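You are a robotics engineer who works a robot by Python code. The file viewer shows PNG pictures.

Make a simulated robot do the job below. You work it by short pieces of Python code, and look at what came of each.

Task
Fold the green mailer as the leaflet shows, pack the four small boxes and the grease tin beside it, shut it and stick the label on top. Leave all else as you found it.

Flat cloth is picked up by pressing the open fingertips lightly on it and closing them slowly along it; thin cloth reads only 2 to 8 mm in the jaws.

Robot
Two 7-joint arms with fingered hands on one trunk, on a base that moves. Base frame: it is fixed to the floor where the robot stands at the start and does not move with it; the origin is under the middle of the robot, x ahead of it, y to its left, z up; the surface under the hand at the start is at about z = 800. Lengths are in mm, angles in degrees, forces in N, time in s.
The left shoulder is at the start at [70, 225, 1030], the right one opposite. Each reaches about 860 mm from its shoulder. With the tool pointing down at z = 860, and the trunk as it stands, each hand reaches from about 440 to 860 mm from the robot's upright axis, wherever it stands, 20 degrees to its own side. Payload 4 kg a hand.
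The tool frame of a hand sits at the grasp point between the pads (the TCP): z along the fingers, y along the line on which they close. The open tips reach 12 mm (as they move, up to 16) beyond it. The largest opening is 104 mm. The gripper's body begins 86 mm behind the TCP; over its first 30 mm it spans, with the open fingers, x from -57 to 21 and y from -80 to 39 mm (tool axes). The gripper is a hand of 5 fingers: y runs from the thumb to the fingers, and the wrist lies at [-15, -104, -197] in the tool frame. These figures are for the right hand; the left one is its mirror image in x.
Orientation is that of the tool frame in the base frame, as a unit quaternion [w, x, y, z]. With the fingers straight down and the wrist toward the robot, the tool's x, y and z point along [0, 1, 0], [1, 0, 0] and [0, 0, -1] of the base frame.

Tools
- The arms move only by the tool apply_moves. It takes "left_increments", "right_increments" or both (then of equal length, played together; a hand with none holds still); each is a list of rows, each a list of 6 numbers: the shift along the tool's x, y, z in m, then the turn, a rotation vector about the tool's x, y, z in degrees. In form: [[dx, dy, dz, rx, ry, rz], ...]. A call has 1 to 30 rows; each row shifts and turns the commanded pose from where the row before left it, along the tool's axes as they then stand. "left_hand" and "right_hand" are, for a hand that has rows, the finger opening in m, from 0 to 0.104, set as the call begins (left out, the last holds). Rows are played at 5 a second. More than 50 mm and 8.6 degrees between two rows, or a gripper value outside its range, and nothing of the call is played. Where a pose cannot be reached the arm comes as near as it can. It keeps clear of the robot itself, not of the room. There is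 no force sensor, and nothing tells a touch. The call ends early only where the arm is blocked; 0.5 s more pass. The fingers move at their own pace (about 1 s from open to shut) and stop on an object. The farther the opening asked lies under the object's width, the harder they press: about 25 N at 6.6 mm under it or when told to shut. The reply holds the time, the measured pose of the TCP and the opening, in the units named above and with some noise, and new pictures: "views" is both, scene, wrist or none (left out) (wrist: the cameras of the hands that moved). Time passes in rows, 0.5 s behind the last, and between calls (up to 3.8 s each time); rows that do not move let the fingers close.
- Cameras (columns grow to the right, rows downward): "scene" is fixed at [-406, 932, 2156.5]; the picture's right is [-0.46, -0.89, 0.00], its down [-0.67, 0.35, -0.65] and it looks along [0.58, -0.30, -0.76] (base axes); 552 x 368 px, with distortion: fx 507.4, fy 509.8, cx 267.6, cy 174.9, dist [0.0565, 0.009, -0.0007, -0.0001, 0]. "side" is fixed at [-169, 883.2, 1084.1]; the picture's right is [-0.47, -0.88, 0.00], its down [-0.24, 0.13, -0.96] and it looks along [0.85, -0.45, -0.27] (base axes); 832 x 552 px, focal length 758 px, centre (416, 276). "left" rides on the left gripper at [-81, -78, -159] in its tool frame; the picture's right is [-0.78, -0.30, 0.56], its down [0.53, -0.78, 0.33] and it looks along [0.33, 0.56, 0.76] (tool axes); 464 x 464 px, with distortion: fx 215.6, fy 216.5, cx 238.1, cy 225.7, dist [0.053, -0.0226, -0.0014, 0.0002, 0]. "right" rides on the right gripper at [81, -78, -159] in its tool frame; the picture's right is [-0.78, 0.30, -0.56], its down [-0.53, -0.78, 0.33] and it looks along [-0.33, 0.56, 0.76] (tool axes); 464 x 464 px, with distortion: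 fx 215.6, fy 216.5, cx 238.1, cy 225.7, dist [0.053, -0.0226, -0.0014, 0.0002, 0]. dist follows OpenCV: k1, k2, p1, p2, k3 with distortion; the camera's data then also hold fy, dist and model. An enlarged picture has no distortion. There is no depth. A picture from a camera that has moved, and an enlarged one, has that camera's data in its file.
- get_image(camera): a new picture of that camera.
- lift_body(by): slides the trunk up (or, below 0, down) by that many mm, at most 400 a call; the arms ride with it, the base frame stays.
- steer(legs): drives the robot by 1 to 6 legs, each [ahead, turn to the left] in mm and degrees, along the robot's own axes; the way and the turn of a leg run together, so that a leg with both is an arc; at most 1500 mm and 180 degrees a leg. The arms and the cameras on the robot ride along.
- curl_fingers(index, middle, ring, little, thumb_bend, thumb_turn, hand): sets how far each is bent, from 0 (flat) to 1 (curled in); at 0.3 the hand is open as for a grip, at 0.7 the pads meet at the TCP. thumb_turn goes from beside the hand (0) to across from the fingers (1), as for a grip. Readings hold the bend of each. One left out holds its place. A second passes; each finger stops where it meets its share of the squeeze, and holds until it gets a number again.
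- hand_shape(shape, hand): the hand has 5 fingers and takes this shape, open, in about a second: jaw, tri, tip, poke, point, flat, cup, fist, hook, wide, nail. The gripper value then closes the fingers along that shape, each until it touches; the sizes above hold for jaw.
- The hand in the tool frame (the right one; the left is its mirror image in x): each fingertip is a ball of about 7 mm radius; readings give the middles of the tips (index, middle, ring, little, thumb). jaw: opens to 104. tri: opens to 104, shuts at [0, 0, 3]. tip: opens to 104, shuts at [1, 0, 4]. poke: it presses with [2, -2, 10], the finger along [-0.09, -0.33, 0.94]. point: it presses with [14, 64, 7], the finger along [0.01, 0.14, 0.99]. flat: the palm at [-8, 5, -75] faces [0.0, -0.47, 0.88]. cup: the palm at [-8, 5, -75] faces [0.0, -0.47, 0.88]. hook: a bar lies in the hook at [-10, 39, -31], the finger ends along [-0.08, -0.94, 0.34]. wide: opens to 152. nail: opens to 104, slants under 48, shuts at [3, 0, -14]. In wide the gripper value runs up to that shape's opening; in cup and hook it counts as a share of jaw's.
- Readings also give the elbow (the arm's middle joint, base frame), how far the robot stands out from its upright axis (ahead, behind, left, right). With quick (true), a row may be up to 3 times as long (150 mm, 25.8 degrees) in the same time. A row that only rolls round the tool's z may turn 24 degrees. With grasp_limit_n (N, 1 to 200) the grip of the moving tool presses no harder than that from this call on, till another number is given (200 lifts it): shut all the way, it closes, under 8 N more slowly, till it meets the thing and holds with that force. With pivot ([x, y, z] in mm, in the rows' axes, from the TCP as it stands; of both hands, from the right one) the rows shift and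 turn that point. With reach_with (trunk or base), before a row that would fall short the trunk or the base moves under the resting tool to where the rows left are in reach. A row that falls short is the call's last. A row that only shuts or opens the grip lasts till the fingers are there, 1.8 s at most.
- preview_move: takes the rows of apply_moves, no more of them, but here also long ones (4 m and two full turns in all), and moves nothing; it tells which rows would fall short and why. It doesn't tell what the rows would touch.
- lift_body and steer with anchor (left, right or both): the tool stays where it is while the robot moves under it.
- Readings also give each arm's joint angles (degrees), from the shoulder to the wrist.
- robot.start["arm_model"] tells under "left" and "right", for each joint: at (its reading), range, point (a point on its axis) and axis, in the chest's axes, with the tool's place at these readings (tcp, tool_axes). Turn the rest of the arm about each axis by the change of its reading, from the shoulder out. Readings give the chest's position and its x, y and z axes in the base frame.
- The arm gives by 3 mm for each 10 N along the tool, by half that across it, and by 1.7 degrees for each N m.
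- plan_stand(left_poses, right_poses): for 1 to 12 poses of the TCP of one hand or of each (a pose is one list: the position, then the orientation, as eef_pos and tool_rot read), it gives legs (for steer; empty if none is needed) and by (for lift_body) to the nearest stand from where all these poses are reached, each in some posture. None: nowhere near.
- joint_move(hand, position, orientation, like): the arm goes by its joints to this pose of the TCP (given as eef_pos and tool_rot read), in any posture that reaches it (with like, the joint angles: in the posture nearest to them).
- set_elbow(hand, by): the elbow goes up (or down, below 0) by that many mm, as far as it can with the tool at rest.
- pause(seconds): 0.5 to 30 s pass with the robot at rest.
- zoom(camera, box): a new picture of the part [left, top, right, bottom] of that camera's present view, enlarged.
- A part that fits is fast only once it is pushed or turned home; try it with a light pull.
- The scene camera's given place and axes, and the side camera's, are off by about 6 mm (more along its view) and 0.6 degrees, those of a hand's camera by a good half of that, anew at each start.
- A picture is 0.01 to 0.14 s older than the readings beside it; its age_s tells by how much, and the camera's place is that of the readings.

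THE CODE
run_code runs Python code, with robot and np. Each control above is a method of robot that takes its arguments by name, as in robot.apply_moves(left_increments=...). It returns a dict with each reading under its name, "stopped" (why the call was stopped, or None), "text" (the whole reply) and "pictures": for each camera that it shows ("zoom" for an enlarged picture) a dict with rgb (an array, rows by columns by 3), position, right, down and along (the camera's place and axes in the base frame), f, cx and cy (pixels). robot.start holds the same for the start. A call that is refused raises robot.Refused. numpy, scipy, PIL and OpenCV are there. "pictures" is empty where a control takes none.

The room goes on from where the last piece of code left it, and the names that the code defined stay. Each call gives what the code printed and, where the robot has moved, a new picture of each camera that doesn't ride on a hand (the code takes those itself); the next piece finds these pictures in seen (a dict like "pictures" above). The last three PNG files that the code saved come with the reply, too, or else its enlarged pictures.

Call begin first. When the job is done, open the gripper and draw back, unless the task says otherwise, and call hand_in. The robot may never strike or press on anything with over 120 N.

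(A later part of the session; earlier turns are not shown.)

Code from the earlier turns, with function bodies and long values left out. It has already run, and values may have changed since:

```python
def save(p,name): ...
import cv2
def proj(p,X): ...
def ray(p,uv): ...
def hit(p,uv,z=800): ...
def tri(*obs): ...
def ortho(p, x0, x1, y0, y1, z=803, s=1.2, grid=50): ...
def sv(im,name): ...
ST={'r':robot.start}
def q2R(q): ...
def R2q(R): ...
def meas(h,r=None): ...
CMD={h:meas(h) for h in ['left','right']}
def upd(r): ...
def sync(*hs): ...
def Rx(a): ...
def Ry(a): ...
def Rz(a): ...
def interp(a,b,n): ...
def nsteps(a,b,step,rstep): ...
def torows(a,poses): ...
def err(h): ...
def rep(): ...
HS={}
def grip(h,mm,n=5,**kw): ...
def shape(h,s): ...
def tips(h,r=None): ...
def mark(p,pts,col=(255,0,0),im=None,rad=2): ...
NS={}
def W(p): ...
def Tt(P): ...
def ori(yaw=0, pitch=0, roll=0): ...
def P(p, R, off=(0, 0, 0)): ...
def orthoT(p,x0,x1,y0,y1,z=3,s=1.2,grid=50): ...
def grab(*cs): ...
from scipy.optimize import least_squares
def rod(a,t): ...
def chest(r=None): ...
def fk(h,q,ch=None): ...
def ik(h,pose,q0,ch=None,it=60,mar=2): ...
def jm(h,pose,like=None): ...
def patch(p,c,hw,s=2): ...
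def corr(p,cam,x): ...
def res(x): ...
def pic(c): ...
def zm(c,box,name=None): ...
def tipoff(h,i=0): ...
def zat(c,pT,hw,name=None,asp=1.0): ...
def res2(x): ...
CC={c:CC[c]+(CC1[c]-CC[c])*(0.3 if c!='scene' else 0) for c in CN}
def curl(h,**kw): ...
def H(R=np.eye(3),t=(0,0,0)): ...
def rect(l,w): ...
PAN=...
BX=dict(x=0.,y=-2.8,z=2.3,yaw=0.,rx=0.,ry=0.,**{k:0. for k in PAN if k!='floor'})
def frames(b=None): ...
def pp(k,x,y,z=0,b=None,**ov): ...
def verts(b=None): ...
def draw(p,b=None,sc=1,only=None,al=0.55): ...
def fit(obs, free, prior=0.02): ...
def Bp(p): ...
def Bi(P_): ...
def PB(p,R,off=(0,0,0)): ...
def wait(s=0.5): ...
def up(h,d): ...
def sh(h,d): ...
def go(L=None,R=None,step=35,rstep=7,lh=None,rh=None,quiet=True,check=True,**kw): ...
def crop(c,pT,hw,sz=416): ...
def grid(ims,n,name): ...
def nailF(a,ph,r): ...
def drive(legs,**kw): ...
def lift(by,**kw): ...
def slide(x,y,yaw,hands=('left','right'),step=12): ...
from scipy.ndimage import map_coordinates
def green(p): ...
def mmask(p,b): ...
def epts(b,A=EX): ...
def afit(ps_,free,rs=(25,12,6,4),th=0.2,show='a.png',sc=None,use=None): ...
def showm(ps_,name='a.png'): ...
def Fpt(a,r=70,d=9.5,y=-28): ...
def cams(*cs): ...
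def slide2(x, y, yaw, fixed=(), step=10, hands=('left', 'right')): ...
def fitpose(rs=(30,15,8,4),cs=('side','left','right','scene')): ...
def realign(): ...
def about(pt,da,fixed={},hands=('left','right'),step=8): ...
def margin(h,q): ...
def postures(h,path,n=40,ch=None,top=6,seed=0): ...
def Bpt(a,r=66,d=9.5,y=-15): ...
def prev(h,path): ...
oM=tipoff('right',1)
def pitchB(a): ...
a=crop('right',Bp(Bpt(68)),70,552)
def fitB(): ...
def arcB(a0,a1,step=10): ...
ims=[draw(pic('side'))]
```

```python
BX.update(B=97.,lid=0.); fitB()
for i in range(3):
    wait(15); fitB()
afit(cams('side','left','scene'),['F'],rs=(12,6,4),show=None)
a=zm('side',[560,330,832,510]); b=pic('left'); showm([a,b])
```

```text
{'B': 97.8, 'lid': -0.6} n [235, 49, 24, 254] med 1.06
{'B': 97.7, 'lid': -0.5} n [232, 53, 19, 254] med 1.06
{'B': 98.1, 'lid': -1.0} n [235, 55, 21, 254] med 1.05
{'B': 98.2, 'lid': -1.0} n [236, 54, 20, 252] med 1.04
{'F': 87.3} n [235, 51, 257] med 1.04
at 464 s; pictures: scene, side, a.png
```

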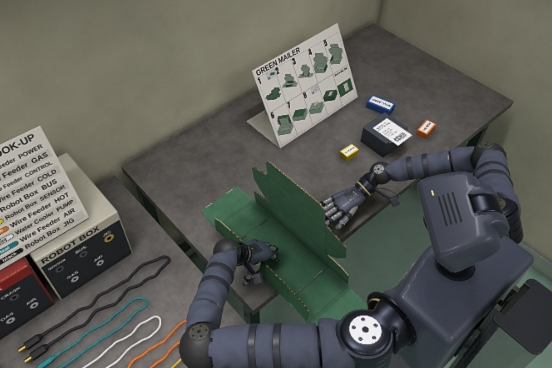

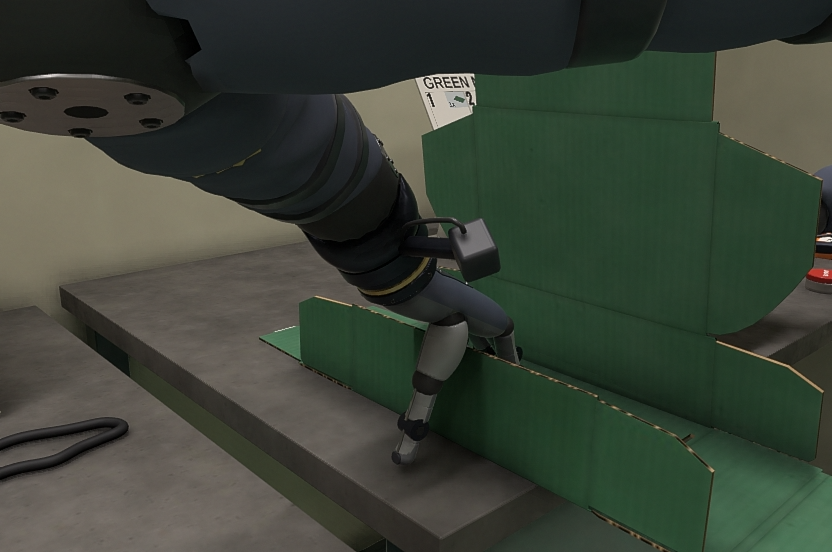

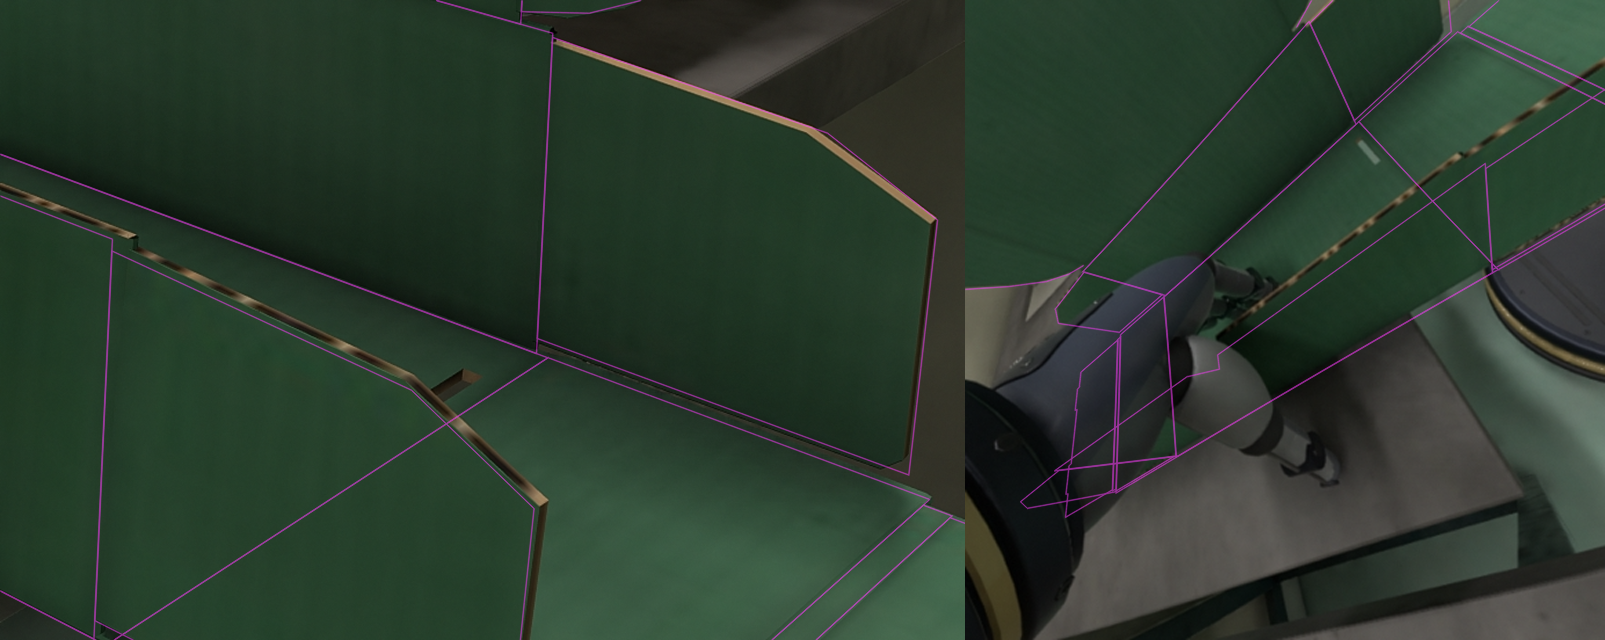

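```python
EAR=[(0,3.2),(76,3.2),(80,7),(80,64),(58,76),(0,80)]
for k in ('FL','BR'): PAN[k]=(PAN[k][0],PAN[k][1],EAR)
for k in ('FR','BL'): PAN[k]=(PAN[k][0],PAN[k][1],[(a,-b) for a,b in EAR])
EP=[]
for k in PAN:
    v=np.array(PAN[k][2],float)
    for a,c in zip(v,np.roll(v,-1,0)):
        L_=np.linalg.norm(c-a); n=int(L_/7)
        for t in (np.arange(n)+0.5)/max(n,1): EP.append((k,a+(c-a)*t,(c-a)/L_))
EK=np.array([e[0] for e in EP]); EX=np.array([[*e[1],0,1] for e in EP]); ET=np.array([[*e[2],0,0] for e in EP])
BX['z']=0.9
def face(F,cam): 
    if cam is None: return F
    return {k:M@H(t=(0,0,1.5*np.sign((Tt(cam)-M[:3,3])@M[:3,2]))) for k,M in F.items()}
def epts(b,A=None,cam=None):
    A=EX if A is None else A; F=face(frames(b),cam); o=np.zeros((len(EP),3))
    for k in PAN: m=EK==k; o[m]=(A[m]@F[k].T)[:,:3]
    return o
def verts(b=None,cam=None):
    F=face(frames(b),cam); return {k:(np.c_[np.array(PAN[k][2],float),np.zeros(len(PAN[k][2])),np.ones(len(PAN[k][2]))]@F[k].T)[:,:3] for k in PAN}
def inpoly(P_,poly):
    x,y=P_[:,0],P_[:,1]; c=np.zeros(len(x),bool); v=np.array(poly,float)
    for (x1,y1),(x2,y2) in zip(v,np.roll(v,-1,0)):
        if y1!=y2: c^=((y1>y)!=(y2>y))&(x<(x2-x1)*(y-y1)/(y2-y1)+x1)
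    return c
def visible(X,K,b,cam):
    F=frames(b); c=Tt(cam); vis=np.ones(len(X),bool)
    for k,M in F.items():
        Mi=np.linalg.inv(M); x=X@Mi[:3,:3].T+Mi[:3,3]; o=Mi[:3,:3]@c+Mi[:3,3]
        t=x[:,2]/(x[:,2]-o[2]+1e-9); q=x+t[:,None]*(o-x)
        vis&=~((t>0)&(t<1)&(np.abs(x[:,2])>0.5)&(K!=k)&inpoly(q,PAN[k][2]))
    return vis
def draw(p,b=None,sc=1,only=None,al=0.6):
    b=b or BX; im=np.ascontiguousarray(np.asarray(p['rgb']).astype(np.uint8))
    im=cv2.resize(im,None,fx=sc,fy=sc,interpolation=cv2.INTER_CUBIC) if sc!=1 else im.copy(); ov=im.copy()
    for k,v in verts(b,p['position']).items():
        if only and k not in only: continue
        X=np.vstack([a+np.linspace(0,1,max(2,int(np.linalg.norm(c-a)/5)),endpoint=False)[:,None]*(c-a) for a,c in zip(v,np.roll(v,-1,0))]+[v[:1]])
        vis=visible(X,np.array([k]*len(X)),b,p['position']); uv=(proj(p,W(X))+0.5)*sc-0.5; vis&=np.abs(uv).max(1)<4000
        for i in np.where(vis[:-1]&vis[1:])[0]: cv2.line(ov,tuple(int(x) for x in np.round(uv[i]*16)),tuple(int(x) for x in np.round(uv[i+1]*16)),(255,60,255),1,cv2.LINE_AA,4)
    return cv2.addWeighted(ov,al,im,1-al,0)
def afit(ps_,free,rs=(25,12,6,4),th=0.2,show=None,use=None):
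    # fits the green outline of every visible panel face (against the table or a brown cut edge)
    x0=np.array([BX[k] for k in free],float); G=[green(p) for p in ps_]
    for rmm in rs:
        obs=[]
        for p,g in zip(ps_,G):
            cam=p['position']; XT=epts(BX,cam=cam); X=W(XT); X2=W(epts(BX,EX+ET,cam)); vis=visible(XT,EK,BX,cam)
            m=mmask(p,BX); Hh,Ww=m.shape; uv=proj(p,X); t=proj(p,X2)-uv; t/=np.linalg.norm(t,axis=1)[:,None]+1e-9; nn=np.c_[t[:,1],-t[:,0]]
            k=p['f']/np.linalg.norm(X-cam,axis=1); ids=[];tg=[];ns=[]
            for i in np.where(vis&(uv[:,0]>12)&(uv[:,0]<Ww-13)&(uv[:,1]>12)&(uv[:,1]<Hh-13))[0]:
                if use and EK[i] not in use: continue
                dd=min(11,max(2.5,3*k[i])); a=np.round(uv[i]+dd*nn[i]).astype(int); c=np.round(uv[i]-dd*nn[i]).astype(int)
                if m[a[1],a[0]]==m[c[1],c[0]]: continue
                n=nn[i] if m[c[1],c[0]] else -nn[i]
                r=max(2.5,rmm*k[i]); s=np.arange(-r,r,0.5); q=uv[i]+s[:,None]*n
                v=map_coordinates(g,[q[:,1],q[:,0]],order=1,mode='nearest'); j=np.where((v[:-1]>th)&(v[1:]<=th))[0]
                if len(j)==0: continue
                j=j[np.argmin(np.abs(s[j]))]; ids.append(i); tg.append(uv[i]+n*(s[j]+0.5*(v[j]-th)/(v[j]-v[j+1]))); ns.append(n/k[i])
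            if ids: obs.append((p,np.array(ids),np.array(tg),np.array(ns)))
        def f(x):
            b=dict(BX,**dict(zip(free,x)))
            return np.concatenate([((proj(p,W(epts(b,cam=p['position'])[i]))-tg)*n).sum(1) for p,i,tg,n in obs]+[(x-x0)*0.05])
        s=least_squares(f,[BX[k] for k in free],loss='cauchy',f_scale=max(1,rmm/4)); BX.update(dict(zip(free,map(float,s.x))))
    print({k:round(BX[k],1) for k in free},'n',[len(o[1]) for o in obs],'med',round(float(np.median(np.abs(s.fun))),2))
    if show: showm(ps_,show)
ALL=('side','left','right','scene')
BX['F']=91.
go(R=P([-200,-190,150],ori(70,10),oM))
shape('right','point'); wait(1); oP=tipoff('right',0)
afit(cams(*ALL),['x','y','yaw','B','lid','T','F','SR'],rs=(8,4))
def tuckpt(a,r=308,d=-11,y=-20): 
    a=np.radians(a); return [84.2+r*np.cos(a)+d*np.sin(a),y,1+r*np.sin(a)-d*np.cos(a)]
Rh=ori(80,0)
go(R=[P([-190,-140,360],Rh,oP),P(Bp(tuckpt(102))+[0,0,50],Rh,oP)]); go(R=P(Bp(tuckpt(101)),Rh,oP),step=15)
showm([zm('side',[560,330,832,510]),pic('right')]); rep()
```

```text
{'x': -167.2, 'y': 67.3, 'yaw': -89.0, 'B': 96.4, 'lid': 1.0, 'T': 1.8, 'F': 88.1, 'SR': -2.4} n [235, 100, 103, 255] med 1.25
left pos [282.  603.8 815.2] err [ 1.9 -0.8  8.2] rot [-1.5 -1.  -0.2] gap 104.0 elb [22.1, 865.5, 1116.2] q [81.5, 51.4, -103.9, 99.3, 112.5, -44.9, -56.4]
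right pos [ 308.4  446.3 1099.8] err [-0.6  1.4 -0.8] rot [ 0.2 -0.1 -0.1] gap 0.2 elb [276.7, 46.6, 1227.0] q [104.6, 32.9, -83.6, 100.9, -68.2, 64.9, 168.8]
at 472 s; pictures: scene, side, a.png
```

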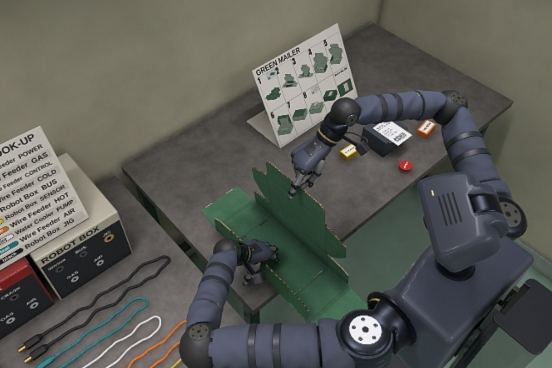

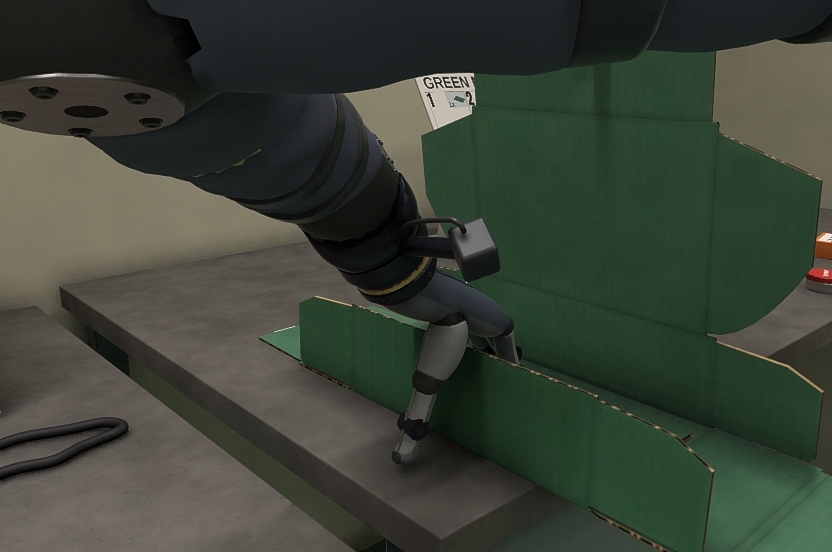

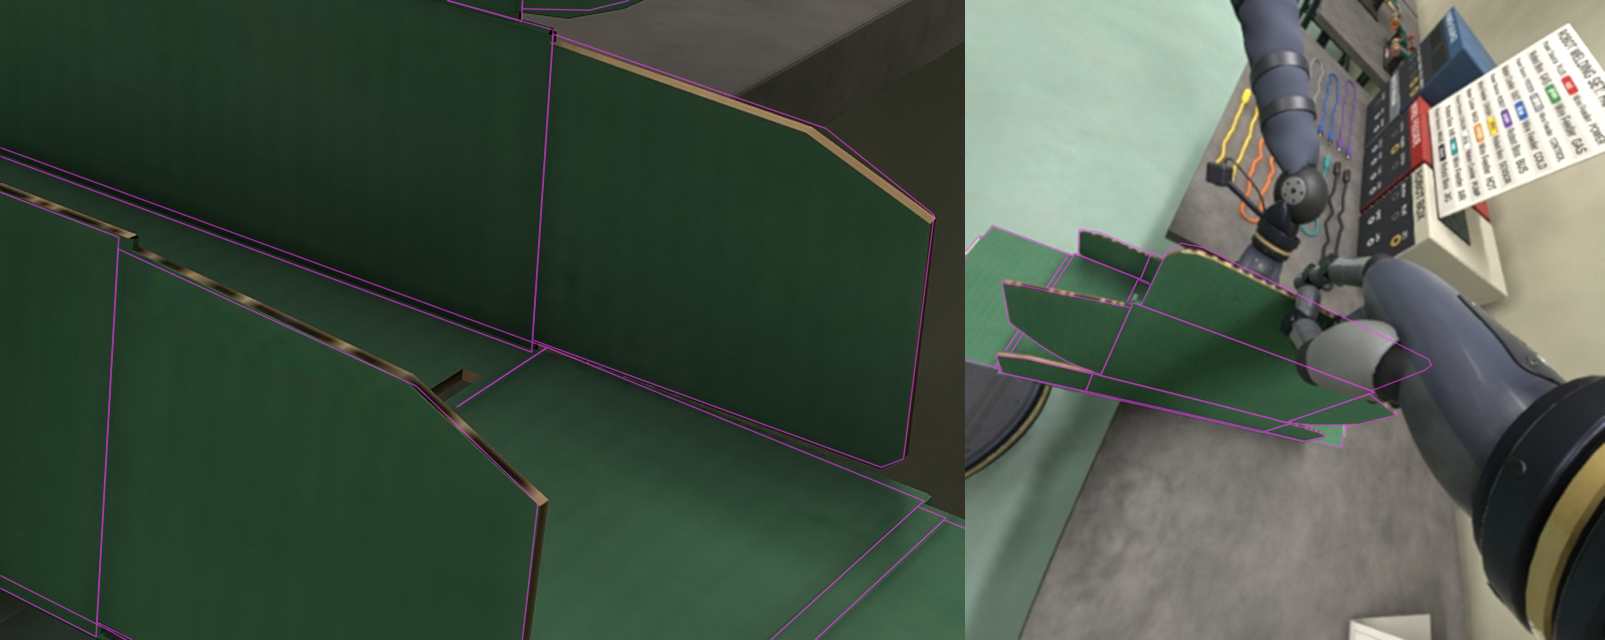

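```python
def arcT(a0,a1,step=15):
    aa=np.linspace(a0,a1,int(abs(a1-a0)/4)+2); go(R=[P(Bp(tuckpt(a)),Rh,oP) for a in aa],step=step)
def fitB(guess=None):
    if guess is not None: BX['B']=float(guess)
    afit(cams('side','scene'),['B'],rs=(30,15,6,4))
arcT(101,72); fitB(72); wait(2)
arcT(72,88,step=8); fitB(88)
arcT(88,102,step=8); fitB(95); wait(3); fitB(); print(ST['r']['right_joint angles'])
```

```text
{'B': 71.9} n [231, 269] med 1.06
{'B': 82.6} n [229, 262] med 1.04
{'B': 82.6} n [230, 249] med 1.07
{'B': 82.6} n [229, 249] med 1.09
[103.8, 32.4, -83.2, 101.2, -69.2, 64.8, 169.7]
at 487 s; pictures: scene, side
```

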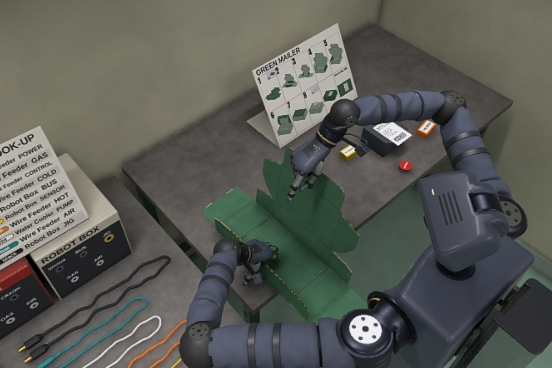

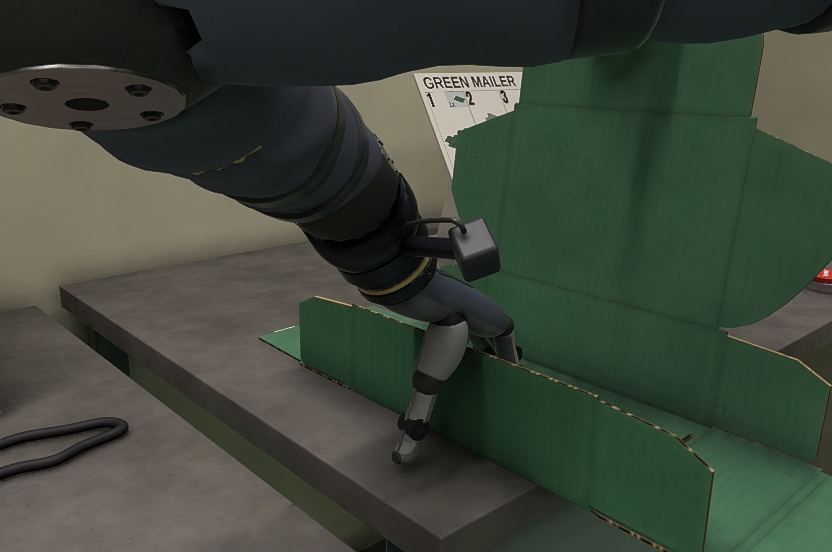

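```python
go(R=up('right',50)); go(R=[P([-200,-150,370],ori(60,0),oP),P([-170,-330,220],ori(35,5),oP)])
tp=P([-170,-330,220],ori(35,5),oP); q,e=ik('right',tp,[80,45,-80,110,70,-70,40]); print(q,e); jm('right',tp,q)
go(L=PB([-84,-5,60],ori(0,0))); go(L=PB([-84,32,58],ori(0,0)))
r=grip('left',0,n=8,grasp_limit_n=30)
slide(-150,50,-65,hands=('left',),step=6)
BX['yaw']=-72.; afit(cams(*ALL),['x','y','yaw','B'],rs=(40,25,12,6,4)); showm(cams('side','scene'))
```

```text
[ 79.8  94.4 -71.8 117.4 104.2 -55.9 -14.6] 0.004790479935548257
left pos [282.3 603.5 815. ] err [ 2.2 -1.1  8. ] rot [-1.5 -1.  -0.2] gap 104.0 elb [23.1, 865.9, 1118.6] q [81.9, 51.2, -104.6, 99.1, 112.8, -44.4, -56.6]
right pos [ 366.4   83.3 1013.2] err [-0.9  0.3 -0.7] rot [-0.2 -0.1  0.1] gap 0.2 elb [43.5, -184.8, 1164.7] q [81.6, 94.4, -73.7, 117.4, 104.0, -56.0, -14.7]
{'x': -153.4, 'y': 52.5, 'yaw': -65.3, 'B': 85.8} n [265, 122, 153, 309] med 1.29
at 505 s; pictures: scene, side, a.png
```

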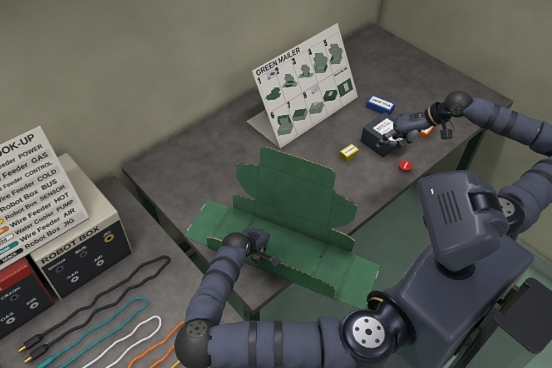

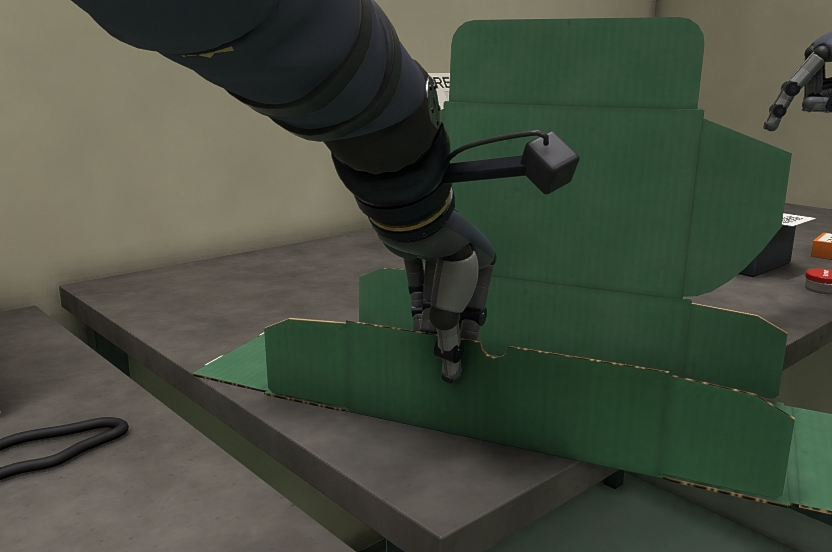

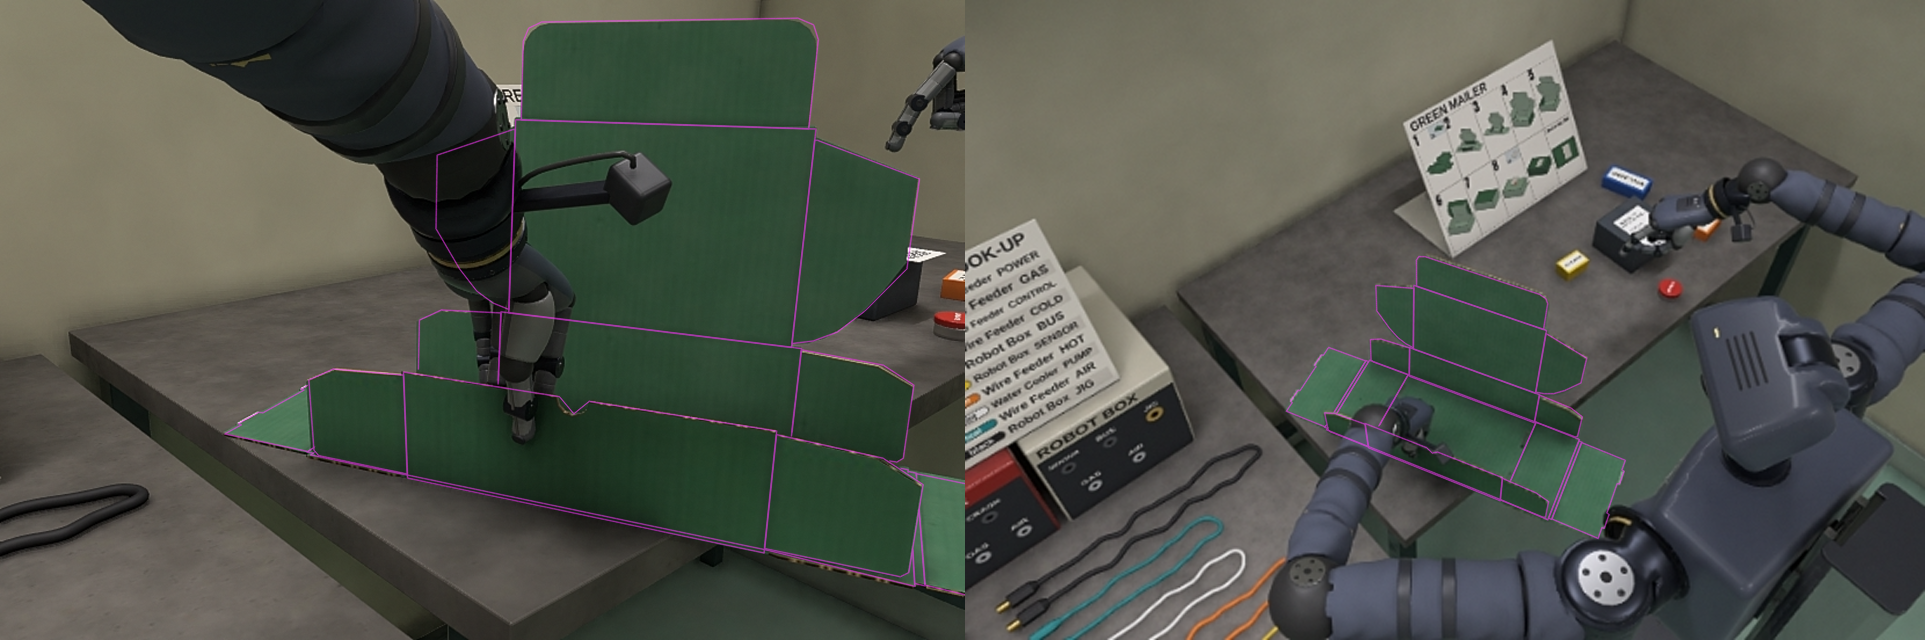

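```python
slide(-145,25,-38,hands=('left',),step=6); afit(cams(*ALL),['x','y','yaw','B'],rs=(30,12,6,4))
slide(-140,5,-13,hands=('left',),step=6); afit(cams(*ALL),['x','y','yaw','B'],rs=(30,12,6,4))
showm(cams('side','scene')); rep()
```

```text
{'x': -143.1, 'y': 29.3, 'yaw': -36.6, 'B': 86.9} n [270, 133, 153, 285] med 1.36
{'x': -140.9, 'y': 5.8, 'yaw': -12.9, 'B': 88.5} n [239, 134, 273, 233] med 1.19
left pos [266.9 500.3 859.8] err [-1.9 -1.4  1.8] rot [-0.2 -0.2 -0.5] gap 0.0 elb [89.6, 814.1, 1112.8] q [81.7, 36.8, -102.1, 128.0, 36.4, -76.1, 87.1]
right pos [ 368.7   83.  1013.5] err [ 1.4 -0.  -0.4] rot [-0.2 -0.1  0. ] gap 0.2 elb [40.8, -185.4, 1163.4] q [81.4, 94.4, -73.2, 117.4, 104.0, -56.1, -14.6]
at 511 s; pictures: scene, side, a.png
```

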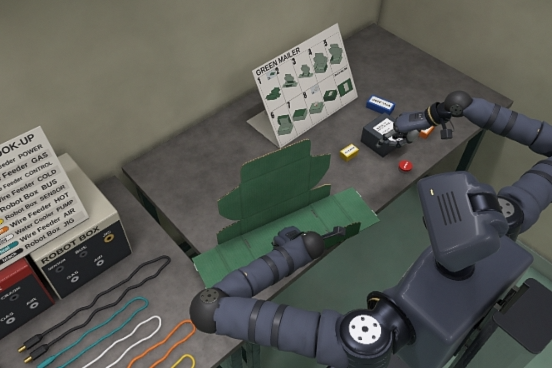

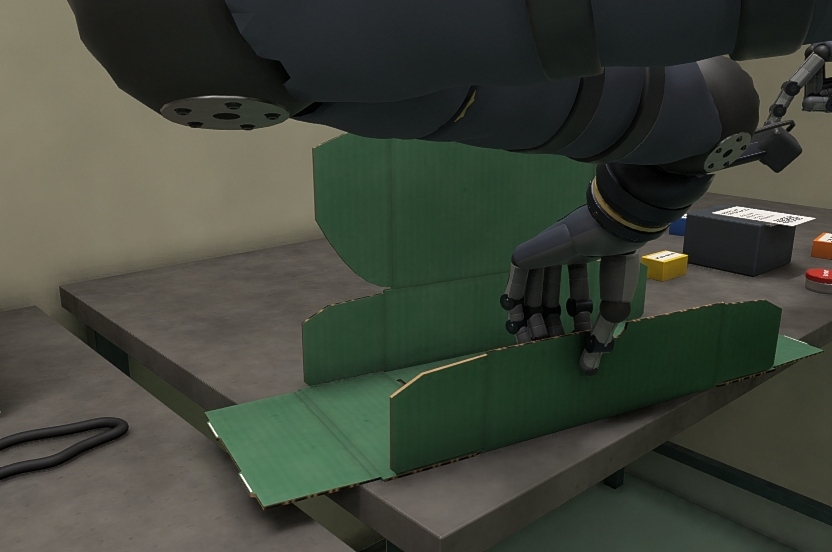

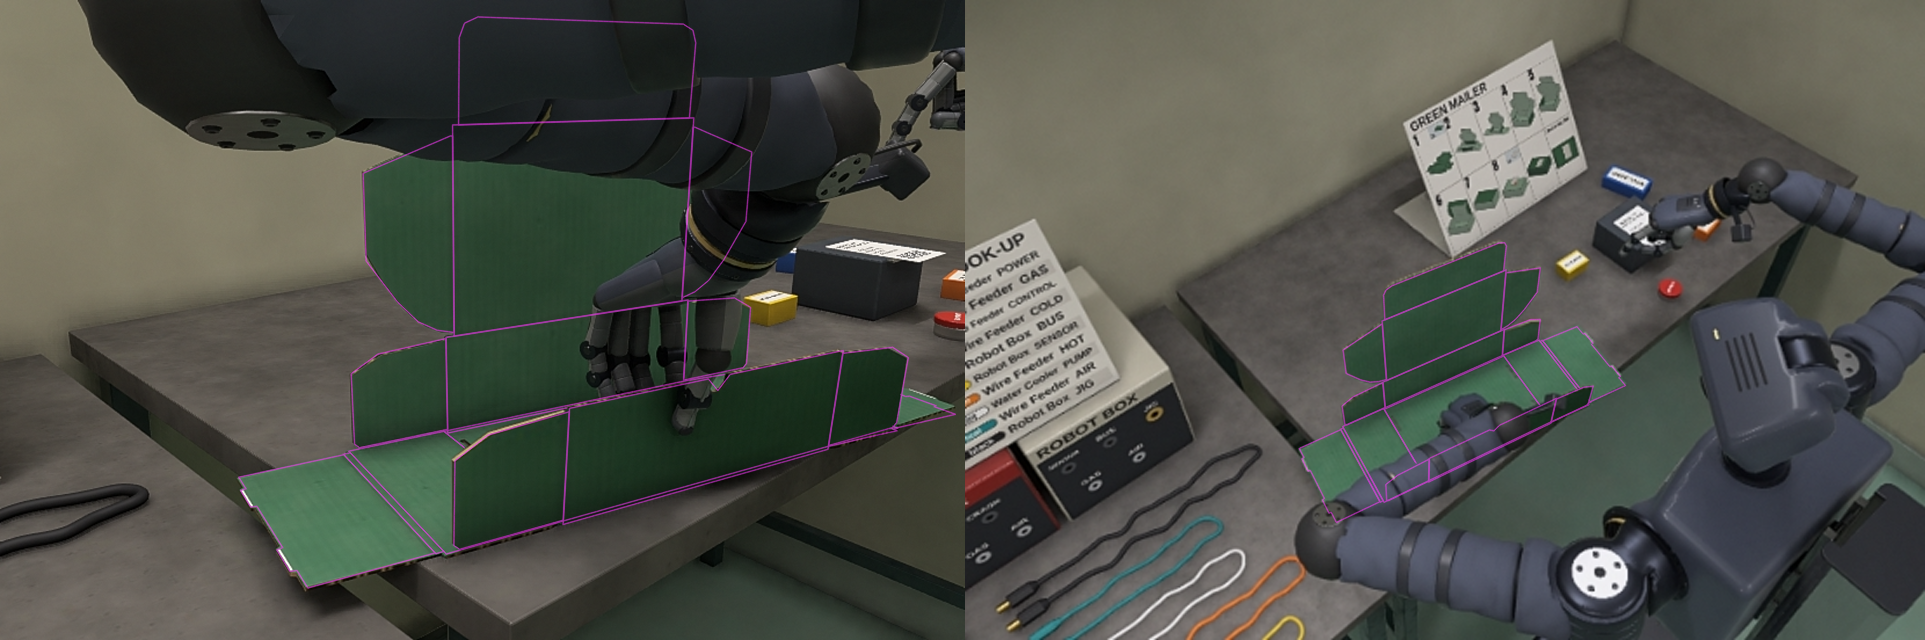

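```python
def toolpt(p,r,uv,x):
    o,d=ray(corr(p,'side',CC['side']),uv); c,R=meas('right',r); o=R.T@(o-c); d=R.T@d; return o+d*(x-o[0])/d[0]
p,r=HS['jaw']
for n,uv,x in [('MCP',(250,163),10),('PIP',(225,238),14),('DIP',(211,277),13),('tip',(203,293),6),('tb',(345,133),8),('tM',(365,211),4),('tI',(383,266),8),('tt',(390,296),0),('palm top',(345,72),-10),('palm bot',(290,168),0),('fl',(385,85),-15),('fl edge',(350,47),-15),('fl edge2',(428,105),-15)]:
    print(n,toolpt(p,r,(uv[0]/0.75,uv[1]/0.75),x))
p,r=HS['point']
for n,uv,x in [('MCP',(1497,163),10),('PIP',(1456,229),20),('DIP',(1437,268),22),('tb',(1588,133),10),('tM',(1562,207),18),('tI',(1515,240),28),('tt',(1488,254),19)]:
    print('point',n,toolpt(p,r,((uv[0]-1248)/0.75,uv[1]/0.75),x))
p,r=NS[48]
for n,uv,x in [('PIP',(676,176),9),('DIP',(719,271),9),('mPIP',(780,222),-2),('mDIP',(899,219),-2),('tM',(1097,130),2),('tI',(1134,263),9)]:
    print('nail',n,toolpt(p,r,((uv[0]-624)/0.75,uv[1]/0.75),x))
```

```text
MCP [ 10.   27.4 -79.8]
PIP [ 14.   42.5 -35.2]
DIP [ 13.   51.2 -10.9]
tip [ 6.  56.7  0.5]
tb [  8.  -29.4 -97.9]
tM [  4.  -43.2 -51.1]
tI [  8.  -55.1 -17.9]
tt [  0.  -61.    2.5]
palm top [ -10.   -29.5 -133. ]
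palm bot [  0.    3.2 -76.3]
fl [ -15.   -54.5 -125.6]
fl edge [ -15.   -32.5 -147.6]
fl edge2 [ -15.   -81.5 -114.1]
point MCP [ 10.   28.1 -79.8]
point PIP [ 20.   52.5 -41.3]
point DIP [ 22.   64.1 -17.9]
point tb [ 10.  -26.2 -97.9]
point tM [ 18.  -11.2 -54.9]
point tI [ 28.   16.8 -36.2]
point tt [ 19.   33.2 -26.3]
nail PIP [  9.   55.8 -41.9]
nail DIP [  9.   45.7 -19.2]
nail mPIP [ -2.   31.3 -29.5]
nail mDIP [ -2.    2.3 -30.5]
nail tM [  2.  -44.9 -52.9]
nail tI [  9.  -54.2 -22.1]
at 511 s; pictures: none, as the robot has not moved
```

```python
MCPS=np.array([[9,28.5,-78],[-10,34,-75],[-27,29,-78],[-42,21,-80.]]); FLEN=[(47.5,25.5,14.5),(48,29,14.5),(47,27,14),(38,21,13)]
def caps(a,b,ra,rb=None,name=''):
    a=np.array(a,float);b=np.array(b,float); rb=ra if rb is None else rb; n=max(2,int(np.linalg.norm(b-a)/5)+1)
    return [(a+(b-a)*t,ra+(rb-ra)*t,name) for t in np.linspace(0,1,n)]
def chain(base,tip,L,sgn,ratio):
    # planar three-link chain in the y-z plane; bends toward -y (sgn=1) or +y (sgn=-1)
    d=tip-base; D=np.hypot(d[1],d[2]); bs=np.radians(np.linspace(0,115,116))
    e=np.stack([L[1]*np.sin(bs)+L[2]*np.sin(bs*(1+ratio)),L[0]+L[1]*np.cos(bs)+L[2]*np.cos(bs*(1+ratio))],1); i=np.argmin(np.abs(np.linalg.norm(e,axis=1)-D))
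    a0=np.arctan2(d[1],d[2])+sgn*np.arctan2(*e[i]); a1=a0-sgn*bs[i]; T=sum(L)
    j1=base+[d[0]*L[0]/T,L[0]*np.sin(a0),L[0]*np.cos(a0)]; j2=j1+[d[0]*L[1]/T,L[1]*np.sin(a1),L[1]*np.cos(a1)]
    return j1,j2
def hand(h,tp=None):
    tp=np.array(ST['r'][h+'_fingertips'] if tp is None else tp,float); m=np.array([1 if h=='right' else -1,1,1]); tp=tp*m; S=[]
    for i,n in enumerate(['index','middle','ring','little']):
        j1,j2=chain(MCPS[i],tp[i],FLEN[i],1,0.85)
        S+=caps(MCPS[i],j1,10,9,n+'1')+caps(j1,j2,9,8.5,n+'2')+caps(j2,tp[i],8.5,7.2,n+'3')
    tb=np.array([6,-27,-97.]); t=tp[4]
    if t[0]>30: j1=tb+(t-tb)*0.45+[12,0,3]; j2=tb+(t-tb)*0.8+[8,0,2]
    elif t[1]>15: j1,j2=np.array([14,-10,-54.]),np.array([18,17,-35.])
    elif t[2]<-11 and t[1]>-40 and t[1]<-25: j1,j2=np.array([2,-44,-51.]),t+[0,-22.5,-6]
    else: j1,j2=chain(tb,t,(49,35,22),-1,2.5)
    S+=caps(tb,j1,16,13,'thumb1')+caps(j1,j2,11,10,'thumb2')+caps(j2,t,9.5,7.8,'thumb3')
    for x,k in ((7,0),(-10,1),(-26,2),(-41,3)): S+=caps([x,MCPS[k][1]-6,MCPS[k][2]-4],[x*0.6-6,-40,-115],11,17,'palm')
    S+=caps([-15,-62,-138],[-15,-85,-170],31,38,'flange')+[(np.array([-15,-104,-197.]),45,'wrist'),(np.array([85,-85,-168.]),22,'cam')]+caps([15,-80,-162],[75,-85,-168],8,name='cam')
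    return np.array([s[0]*m for s in S]),np.array([s[1] for s in S]),np.array([s[2] for s in S])
def placed(hm,pose): return Tt(pose[0]+hm[0]@pose[1].T)
def pdist(X,k,F):
    Mi=np.linalg.inv(F[k]); x=X@Mi[:3,:3].T+Mi[:3,3]; v=np.array(PAN[k][2],float); d=np.full(len(X),1e9)
    for a,c in zip(v,np.roll(v,-1,0)):
        t=np.clip((x[:,:2]-a)@(c-a)/((c-a)@(c-a)),0,1); d=np.minimum(d,np.linalg.norm(x[:,:2]-a-t[:,None]*(c-a),axis=1))
    d[inpoly(x,PAN[k][2])]=0; return np.hypot(d,x[:,2])-1.5
def clear(hm,pose,ov={},thr=6,other=None,skip=()):
    X=placed(hm,pose); F=frames(dict(BX,**ov)); out=[]
    for k in PAN:
        if k in skip: continue
        d=pdist(X,k,F)-hm[1]
        for n in sorted(set(hm[2][d<thr])): out.append(f"{k}:{n}:{d[hm[2]==n].min():.0f}")
    d=np.where((X[:,0]+hm[1]>-249)&(X[:,1]-hm[1]<245),X[:,2]-hm[1],np.where((X[:,1]+hm[1]>272)&(X[:,0]+hm[1]>-290),X[:,2]+20-hm[1],99))
    if d.min()<thr: out.append(f"table:{hm[2][d.argmin()]}:{d.min():.0f}")
    if other is not None:
        Y=placed(*other); D=np.linalg.norm(X[:,None]-Y[None],axis=2)-hm[1][:,None]-other[0][1][None]; i,j=np.unravel_index(D.argmin(),D.shape)
        if D.min()<thr+14: out.append(f"HANDS:{hm[2][i]}-{other[0][2][j]}:{D.min():.0f}")
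    return ' '.join(out)
def drawhand(p,hm,pose,im=None):
    im=np.ascontiguousarray(np.asarray(p['rgb']).astype(np.uint8)).copy() if im is None else im
    X=pose[0]+hm[0]@pose[1].T; uv=proj(p,X); r=hm[1]*p['f']/((X-p['position'])@p['along']); m=np.zeros(im.shape[:2],np.uint8)
    for a,b in zip(uv,r):
        if np.abs(a).max()<5000 and b>0: cv2.circle(m,(int(a[0]),int(a[1])),int(b),255,-1)
    im[cv2.Canny(m,50,100)>0]=(255,255,0); return im
ims=[]
for s in ['jaw','flat','point','wide']:
    p,r=HS[s]; ims.append(drawhand(corr(p,'side',CC['side']),hand('right',r['right_fingertips']),meas('right',r)))
grid(ims,2,'a.png')
```

```text
at 511 s; pictures: a.png
```

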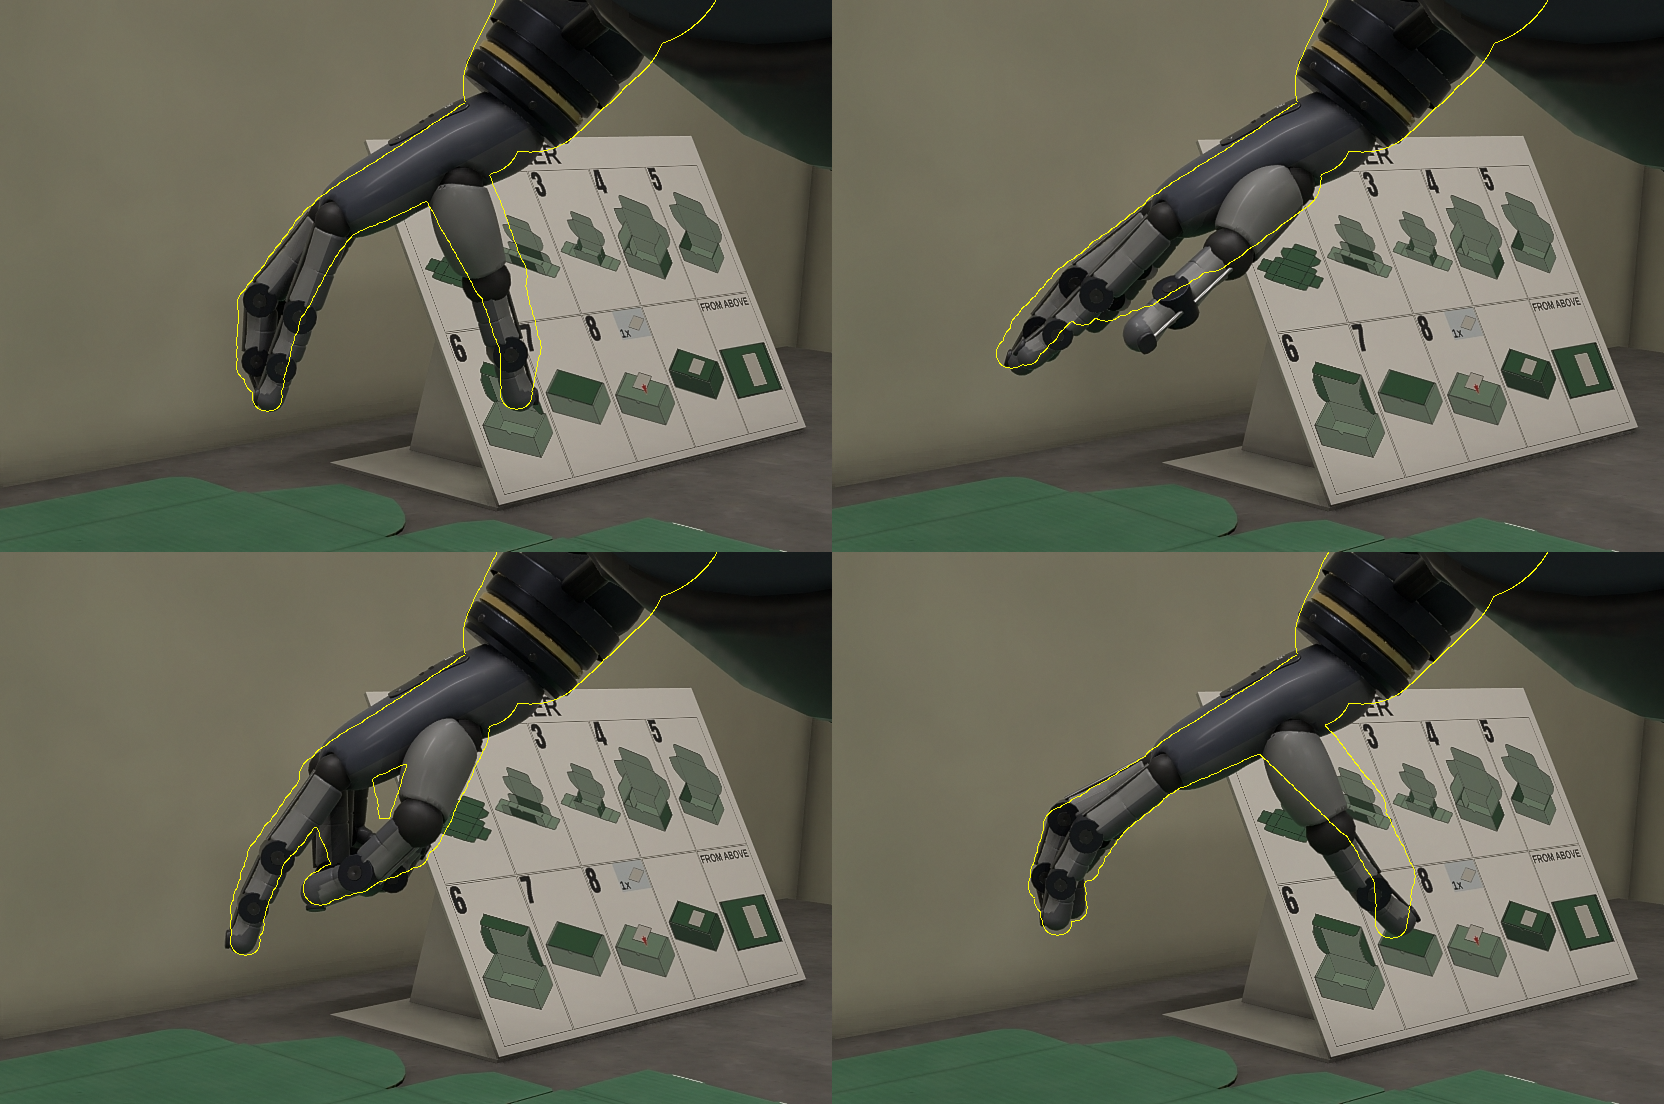

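```python
_hand_src=hand
def hand(h,tp=None):
    tp=np.array(ST['r'][h+'_fingertips'] if tp is None else tp,float); m=np.array([1 if h=='right' else -1,1,1]); tp=tp*m; S=[]
    for i,n in enumerate(['index','middle','ring','little']):
        j1,j2=chain(MCPS[i],tp[i],FLEN[i],1,0.85)
        S+=caps(MCPS[i],j1,10,9,n+'1')+caps(j1,j2,9,8.5,n+'2')+caps(j2,tp[i],8.5,7.2,n+'3')
    tb=np.array([6,-28,-97.]); t=tp[4]
    if t[0]>30: j1=tb+(t-tb)*0.45+[12,0,3]; j2=tb+(t-tb)*0.8+[8,0,2]
    elif t[1]>15: j1,j2=np.array([14,-10,-54.]),np.array([18,17,-35.])
    elif t[2]<-11 and t[1]>-40 and t[1]<-25: j1,j2=np.array([2,-44,-51.]),t+[0,-22.5,-6]
    else: j1,j2=chain(tb,t,(48,34,21),-1,2.5)
    S+=caps(tb,j1,16,13,'thumb1')+caps(j1,j2,11,10,'thumb2')+caps(j2,t,9.5,7.8,'thumb3')
    for x,k in ((7,0),(-10,1),(-26,2),(-41,3)): S+=caps([x,MCPS[k][1]-6,MCPS[k][2]-4],[x*0.6-6,-44,-113],11,19,'palm')
    S+=caps([-15,-62,-138],[-15,-85,-170],31,38,'flange')+[(np.array([-15,-104,-197.]),45,'wrist'),(np.array([85,-85,-168.]),22,'cam')]+caps([15,-80,-162],[75,-85,-168],8,name='cam')
    return np.array([s[0]*m for s in S]),np.array([s[1] for s in S]),np.array([s[2] for s in S])
BX.update(SR=0.,lid=0.,T=0.,F=90.)
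go(L=up('left',-3))
afit(cams(*ALL),['x','y','yaw','B','F'],rs=(8,4))
def RB(yaw,pitch=0,roll=0): return Rz(BX['yaw'])@ori(yaw,pitch,roll)
def earpose(k,a,R,off,r=60,h=60,d=9.5):
    s=1 if k in('FL','BR') else -1
    return P(pp(k,r,s*h,-d,**{k:a}),R,off)
hr=hand('right'); hl=hand('left'); oP=tipoff('right',0)
def FRp(a): return earpose('FR',a,RB(np.interp(a,[0,130],[55,95]),0),oP)
for a in (-15,0,30,60,90,115,135): print(a,clear(hr,FRp(a),{'FR':max(a,0)},other=(hl,CMD['left'])))
prev('right',[(FRp(-15)[0]+[0,0,70],FRp(-15)[1])]+[FRp(a) for a in (-15,0,30,60,90,115,135)])
```

```text
{'x': -140.8, 'y': 5.8, 'yaw': -12.8, 'B': 89.6, 'F': 87.9} n [257, 141, 250, 235] med 1.4
-15 
0 FR:index2:-2 FR:index3:-2
30 FR:index2:-2 FR:index3:-2
60 FR:index2:-2 FR:index3:-2
90 FR:index2:-1 FR:index3:-1
115 FR:index2:-1 FR:index3:-1
135 FR:index2:-0 FR:index3:-0
10 right hand would fall short: row 3, 4, 5 (row 3: joint 4 at its end (1 is at the shoulder); short by 56.0 mm and 2.0 degrees; another posture of the arm reaches the last pose; with reach_with the robot looks for a place from which the rows are in reach)
at 511 s; pictures: scene, side
```

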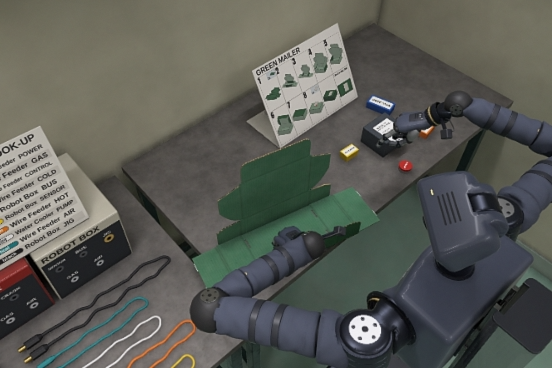

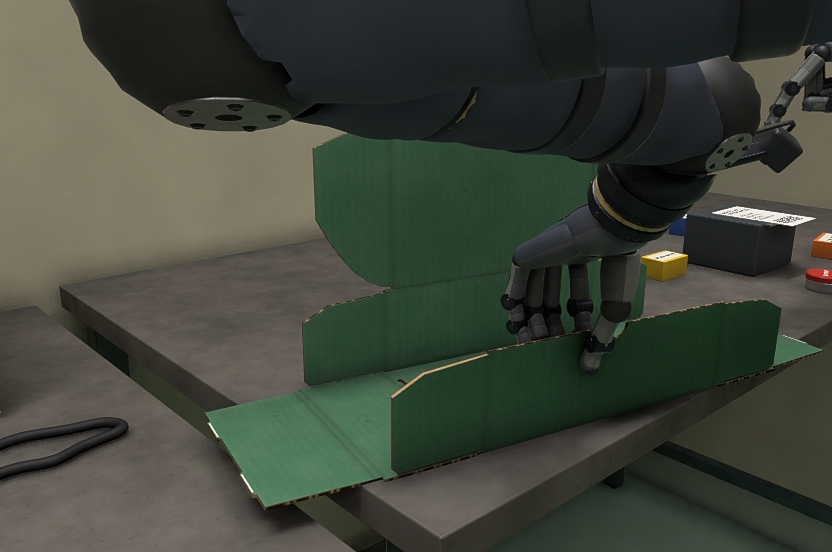

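```python
def FRp(a): return earpose('FR',a,RB(np.interp(a,[0,130],[90,98]),0),oP)
for a in (-15,0,60,135): print(a,clear(hr,FRp(a),{'FR':max(a,0)},other=(hl,CMD['left'])))
def above(p,d): return (p[0]+[0,0,d],p[1])
go(R=[above(FRp(-15),60),FRp(-15)],step=25)
go(R=[FRp(a) for a in range(-10,133,6)],step=9)
BX['FR']=130.; pr=pic('right'); ims=[draw(pr,sc=1.3)]
wait(3)
go(R=[FRp(a) for a in range(126,65,-6)],step=9)
BX['FR']=90.; ims.append(draw(pic('right'),sc=1.3)); ims.append(draw(pic('left'),sc=1.3)); grid(ims,3,'a.png'); rep()
```

```text
-15 
0 FR:index2:-2 FR:index3:-2
60 FR:index2:-2 FR:index3:-2
135 FR:index2:-0 FR:index3:-0
left pos [269.2 501.3 858.5] err [ 0.4 -0.4  3.5] rot [-0.2 -0.4 -0.4] gap 0.0 elb [92.1, 816.3, 1108.5] q [81.6, 36.8, -102.0, 128.0, 36.3, -76.1, 87.2]
right pos [333.4 253.1 862.2] err [0.4 0.2 0.1] rot [ 0.   0.  -0.2] gap 0.0 elb [184.7, -104.8, 1092.7] q [66.9, 63.5, -78.9, 110.3, 102.0, -55.5, -44.1]
at 526 s; pictures: scene, side, a.png
```

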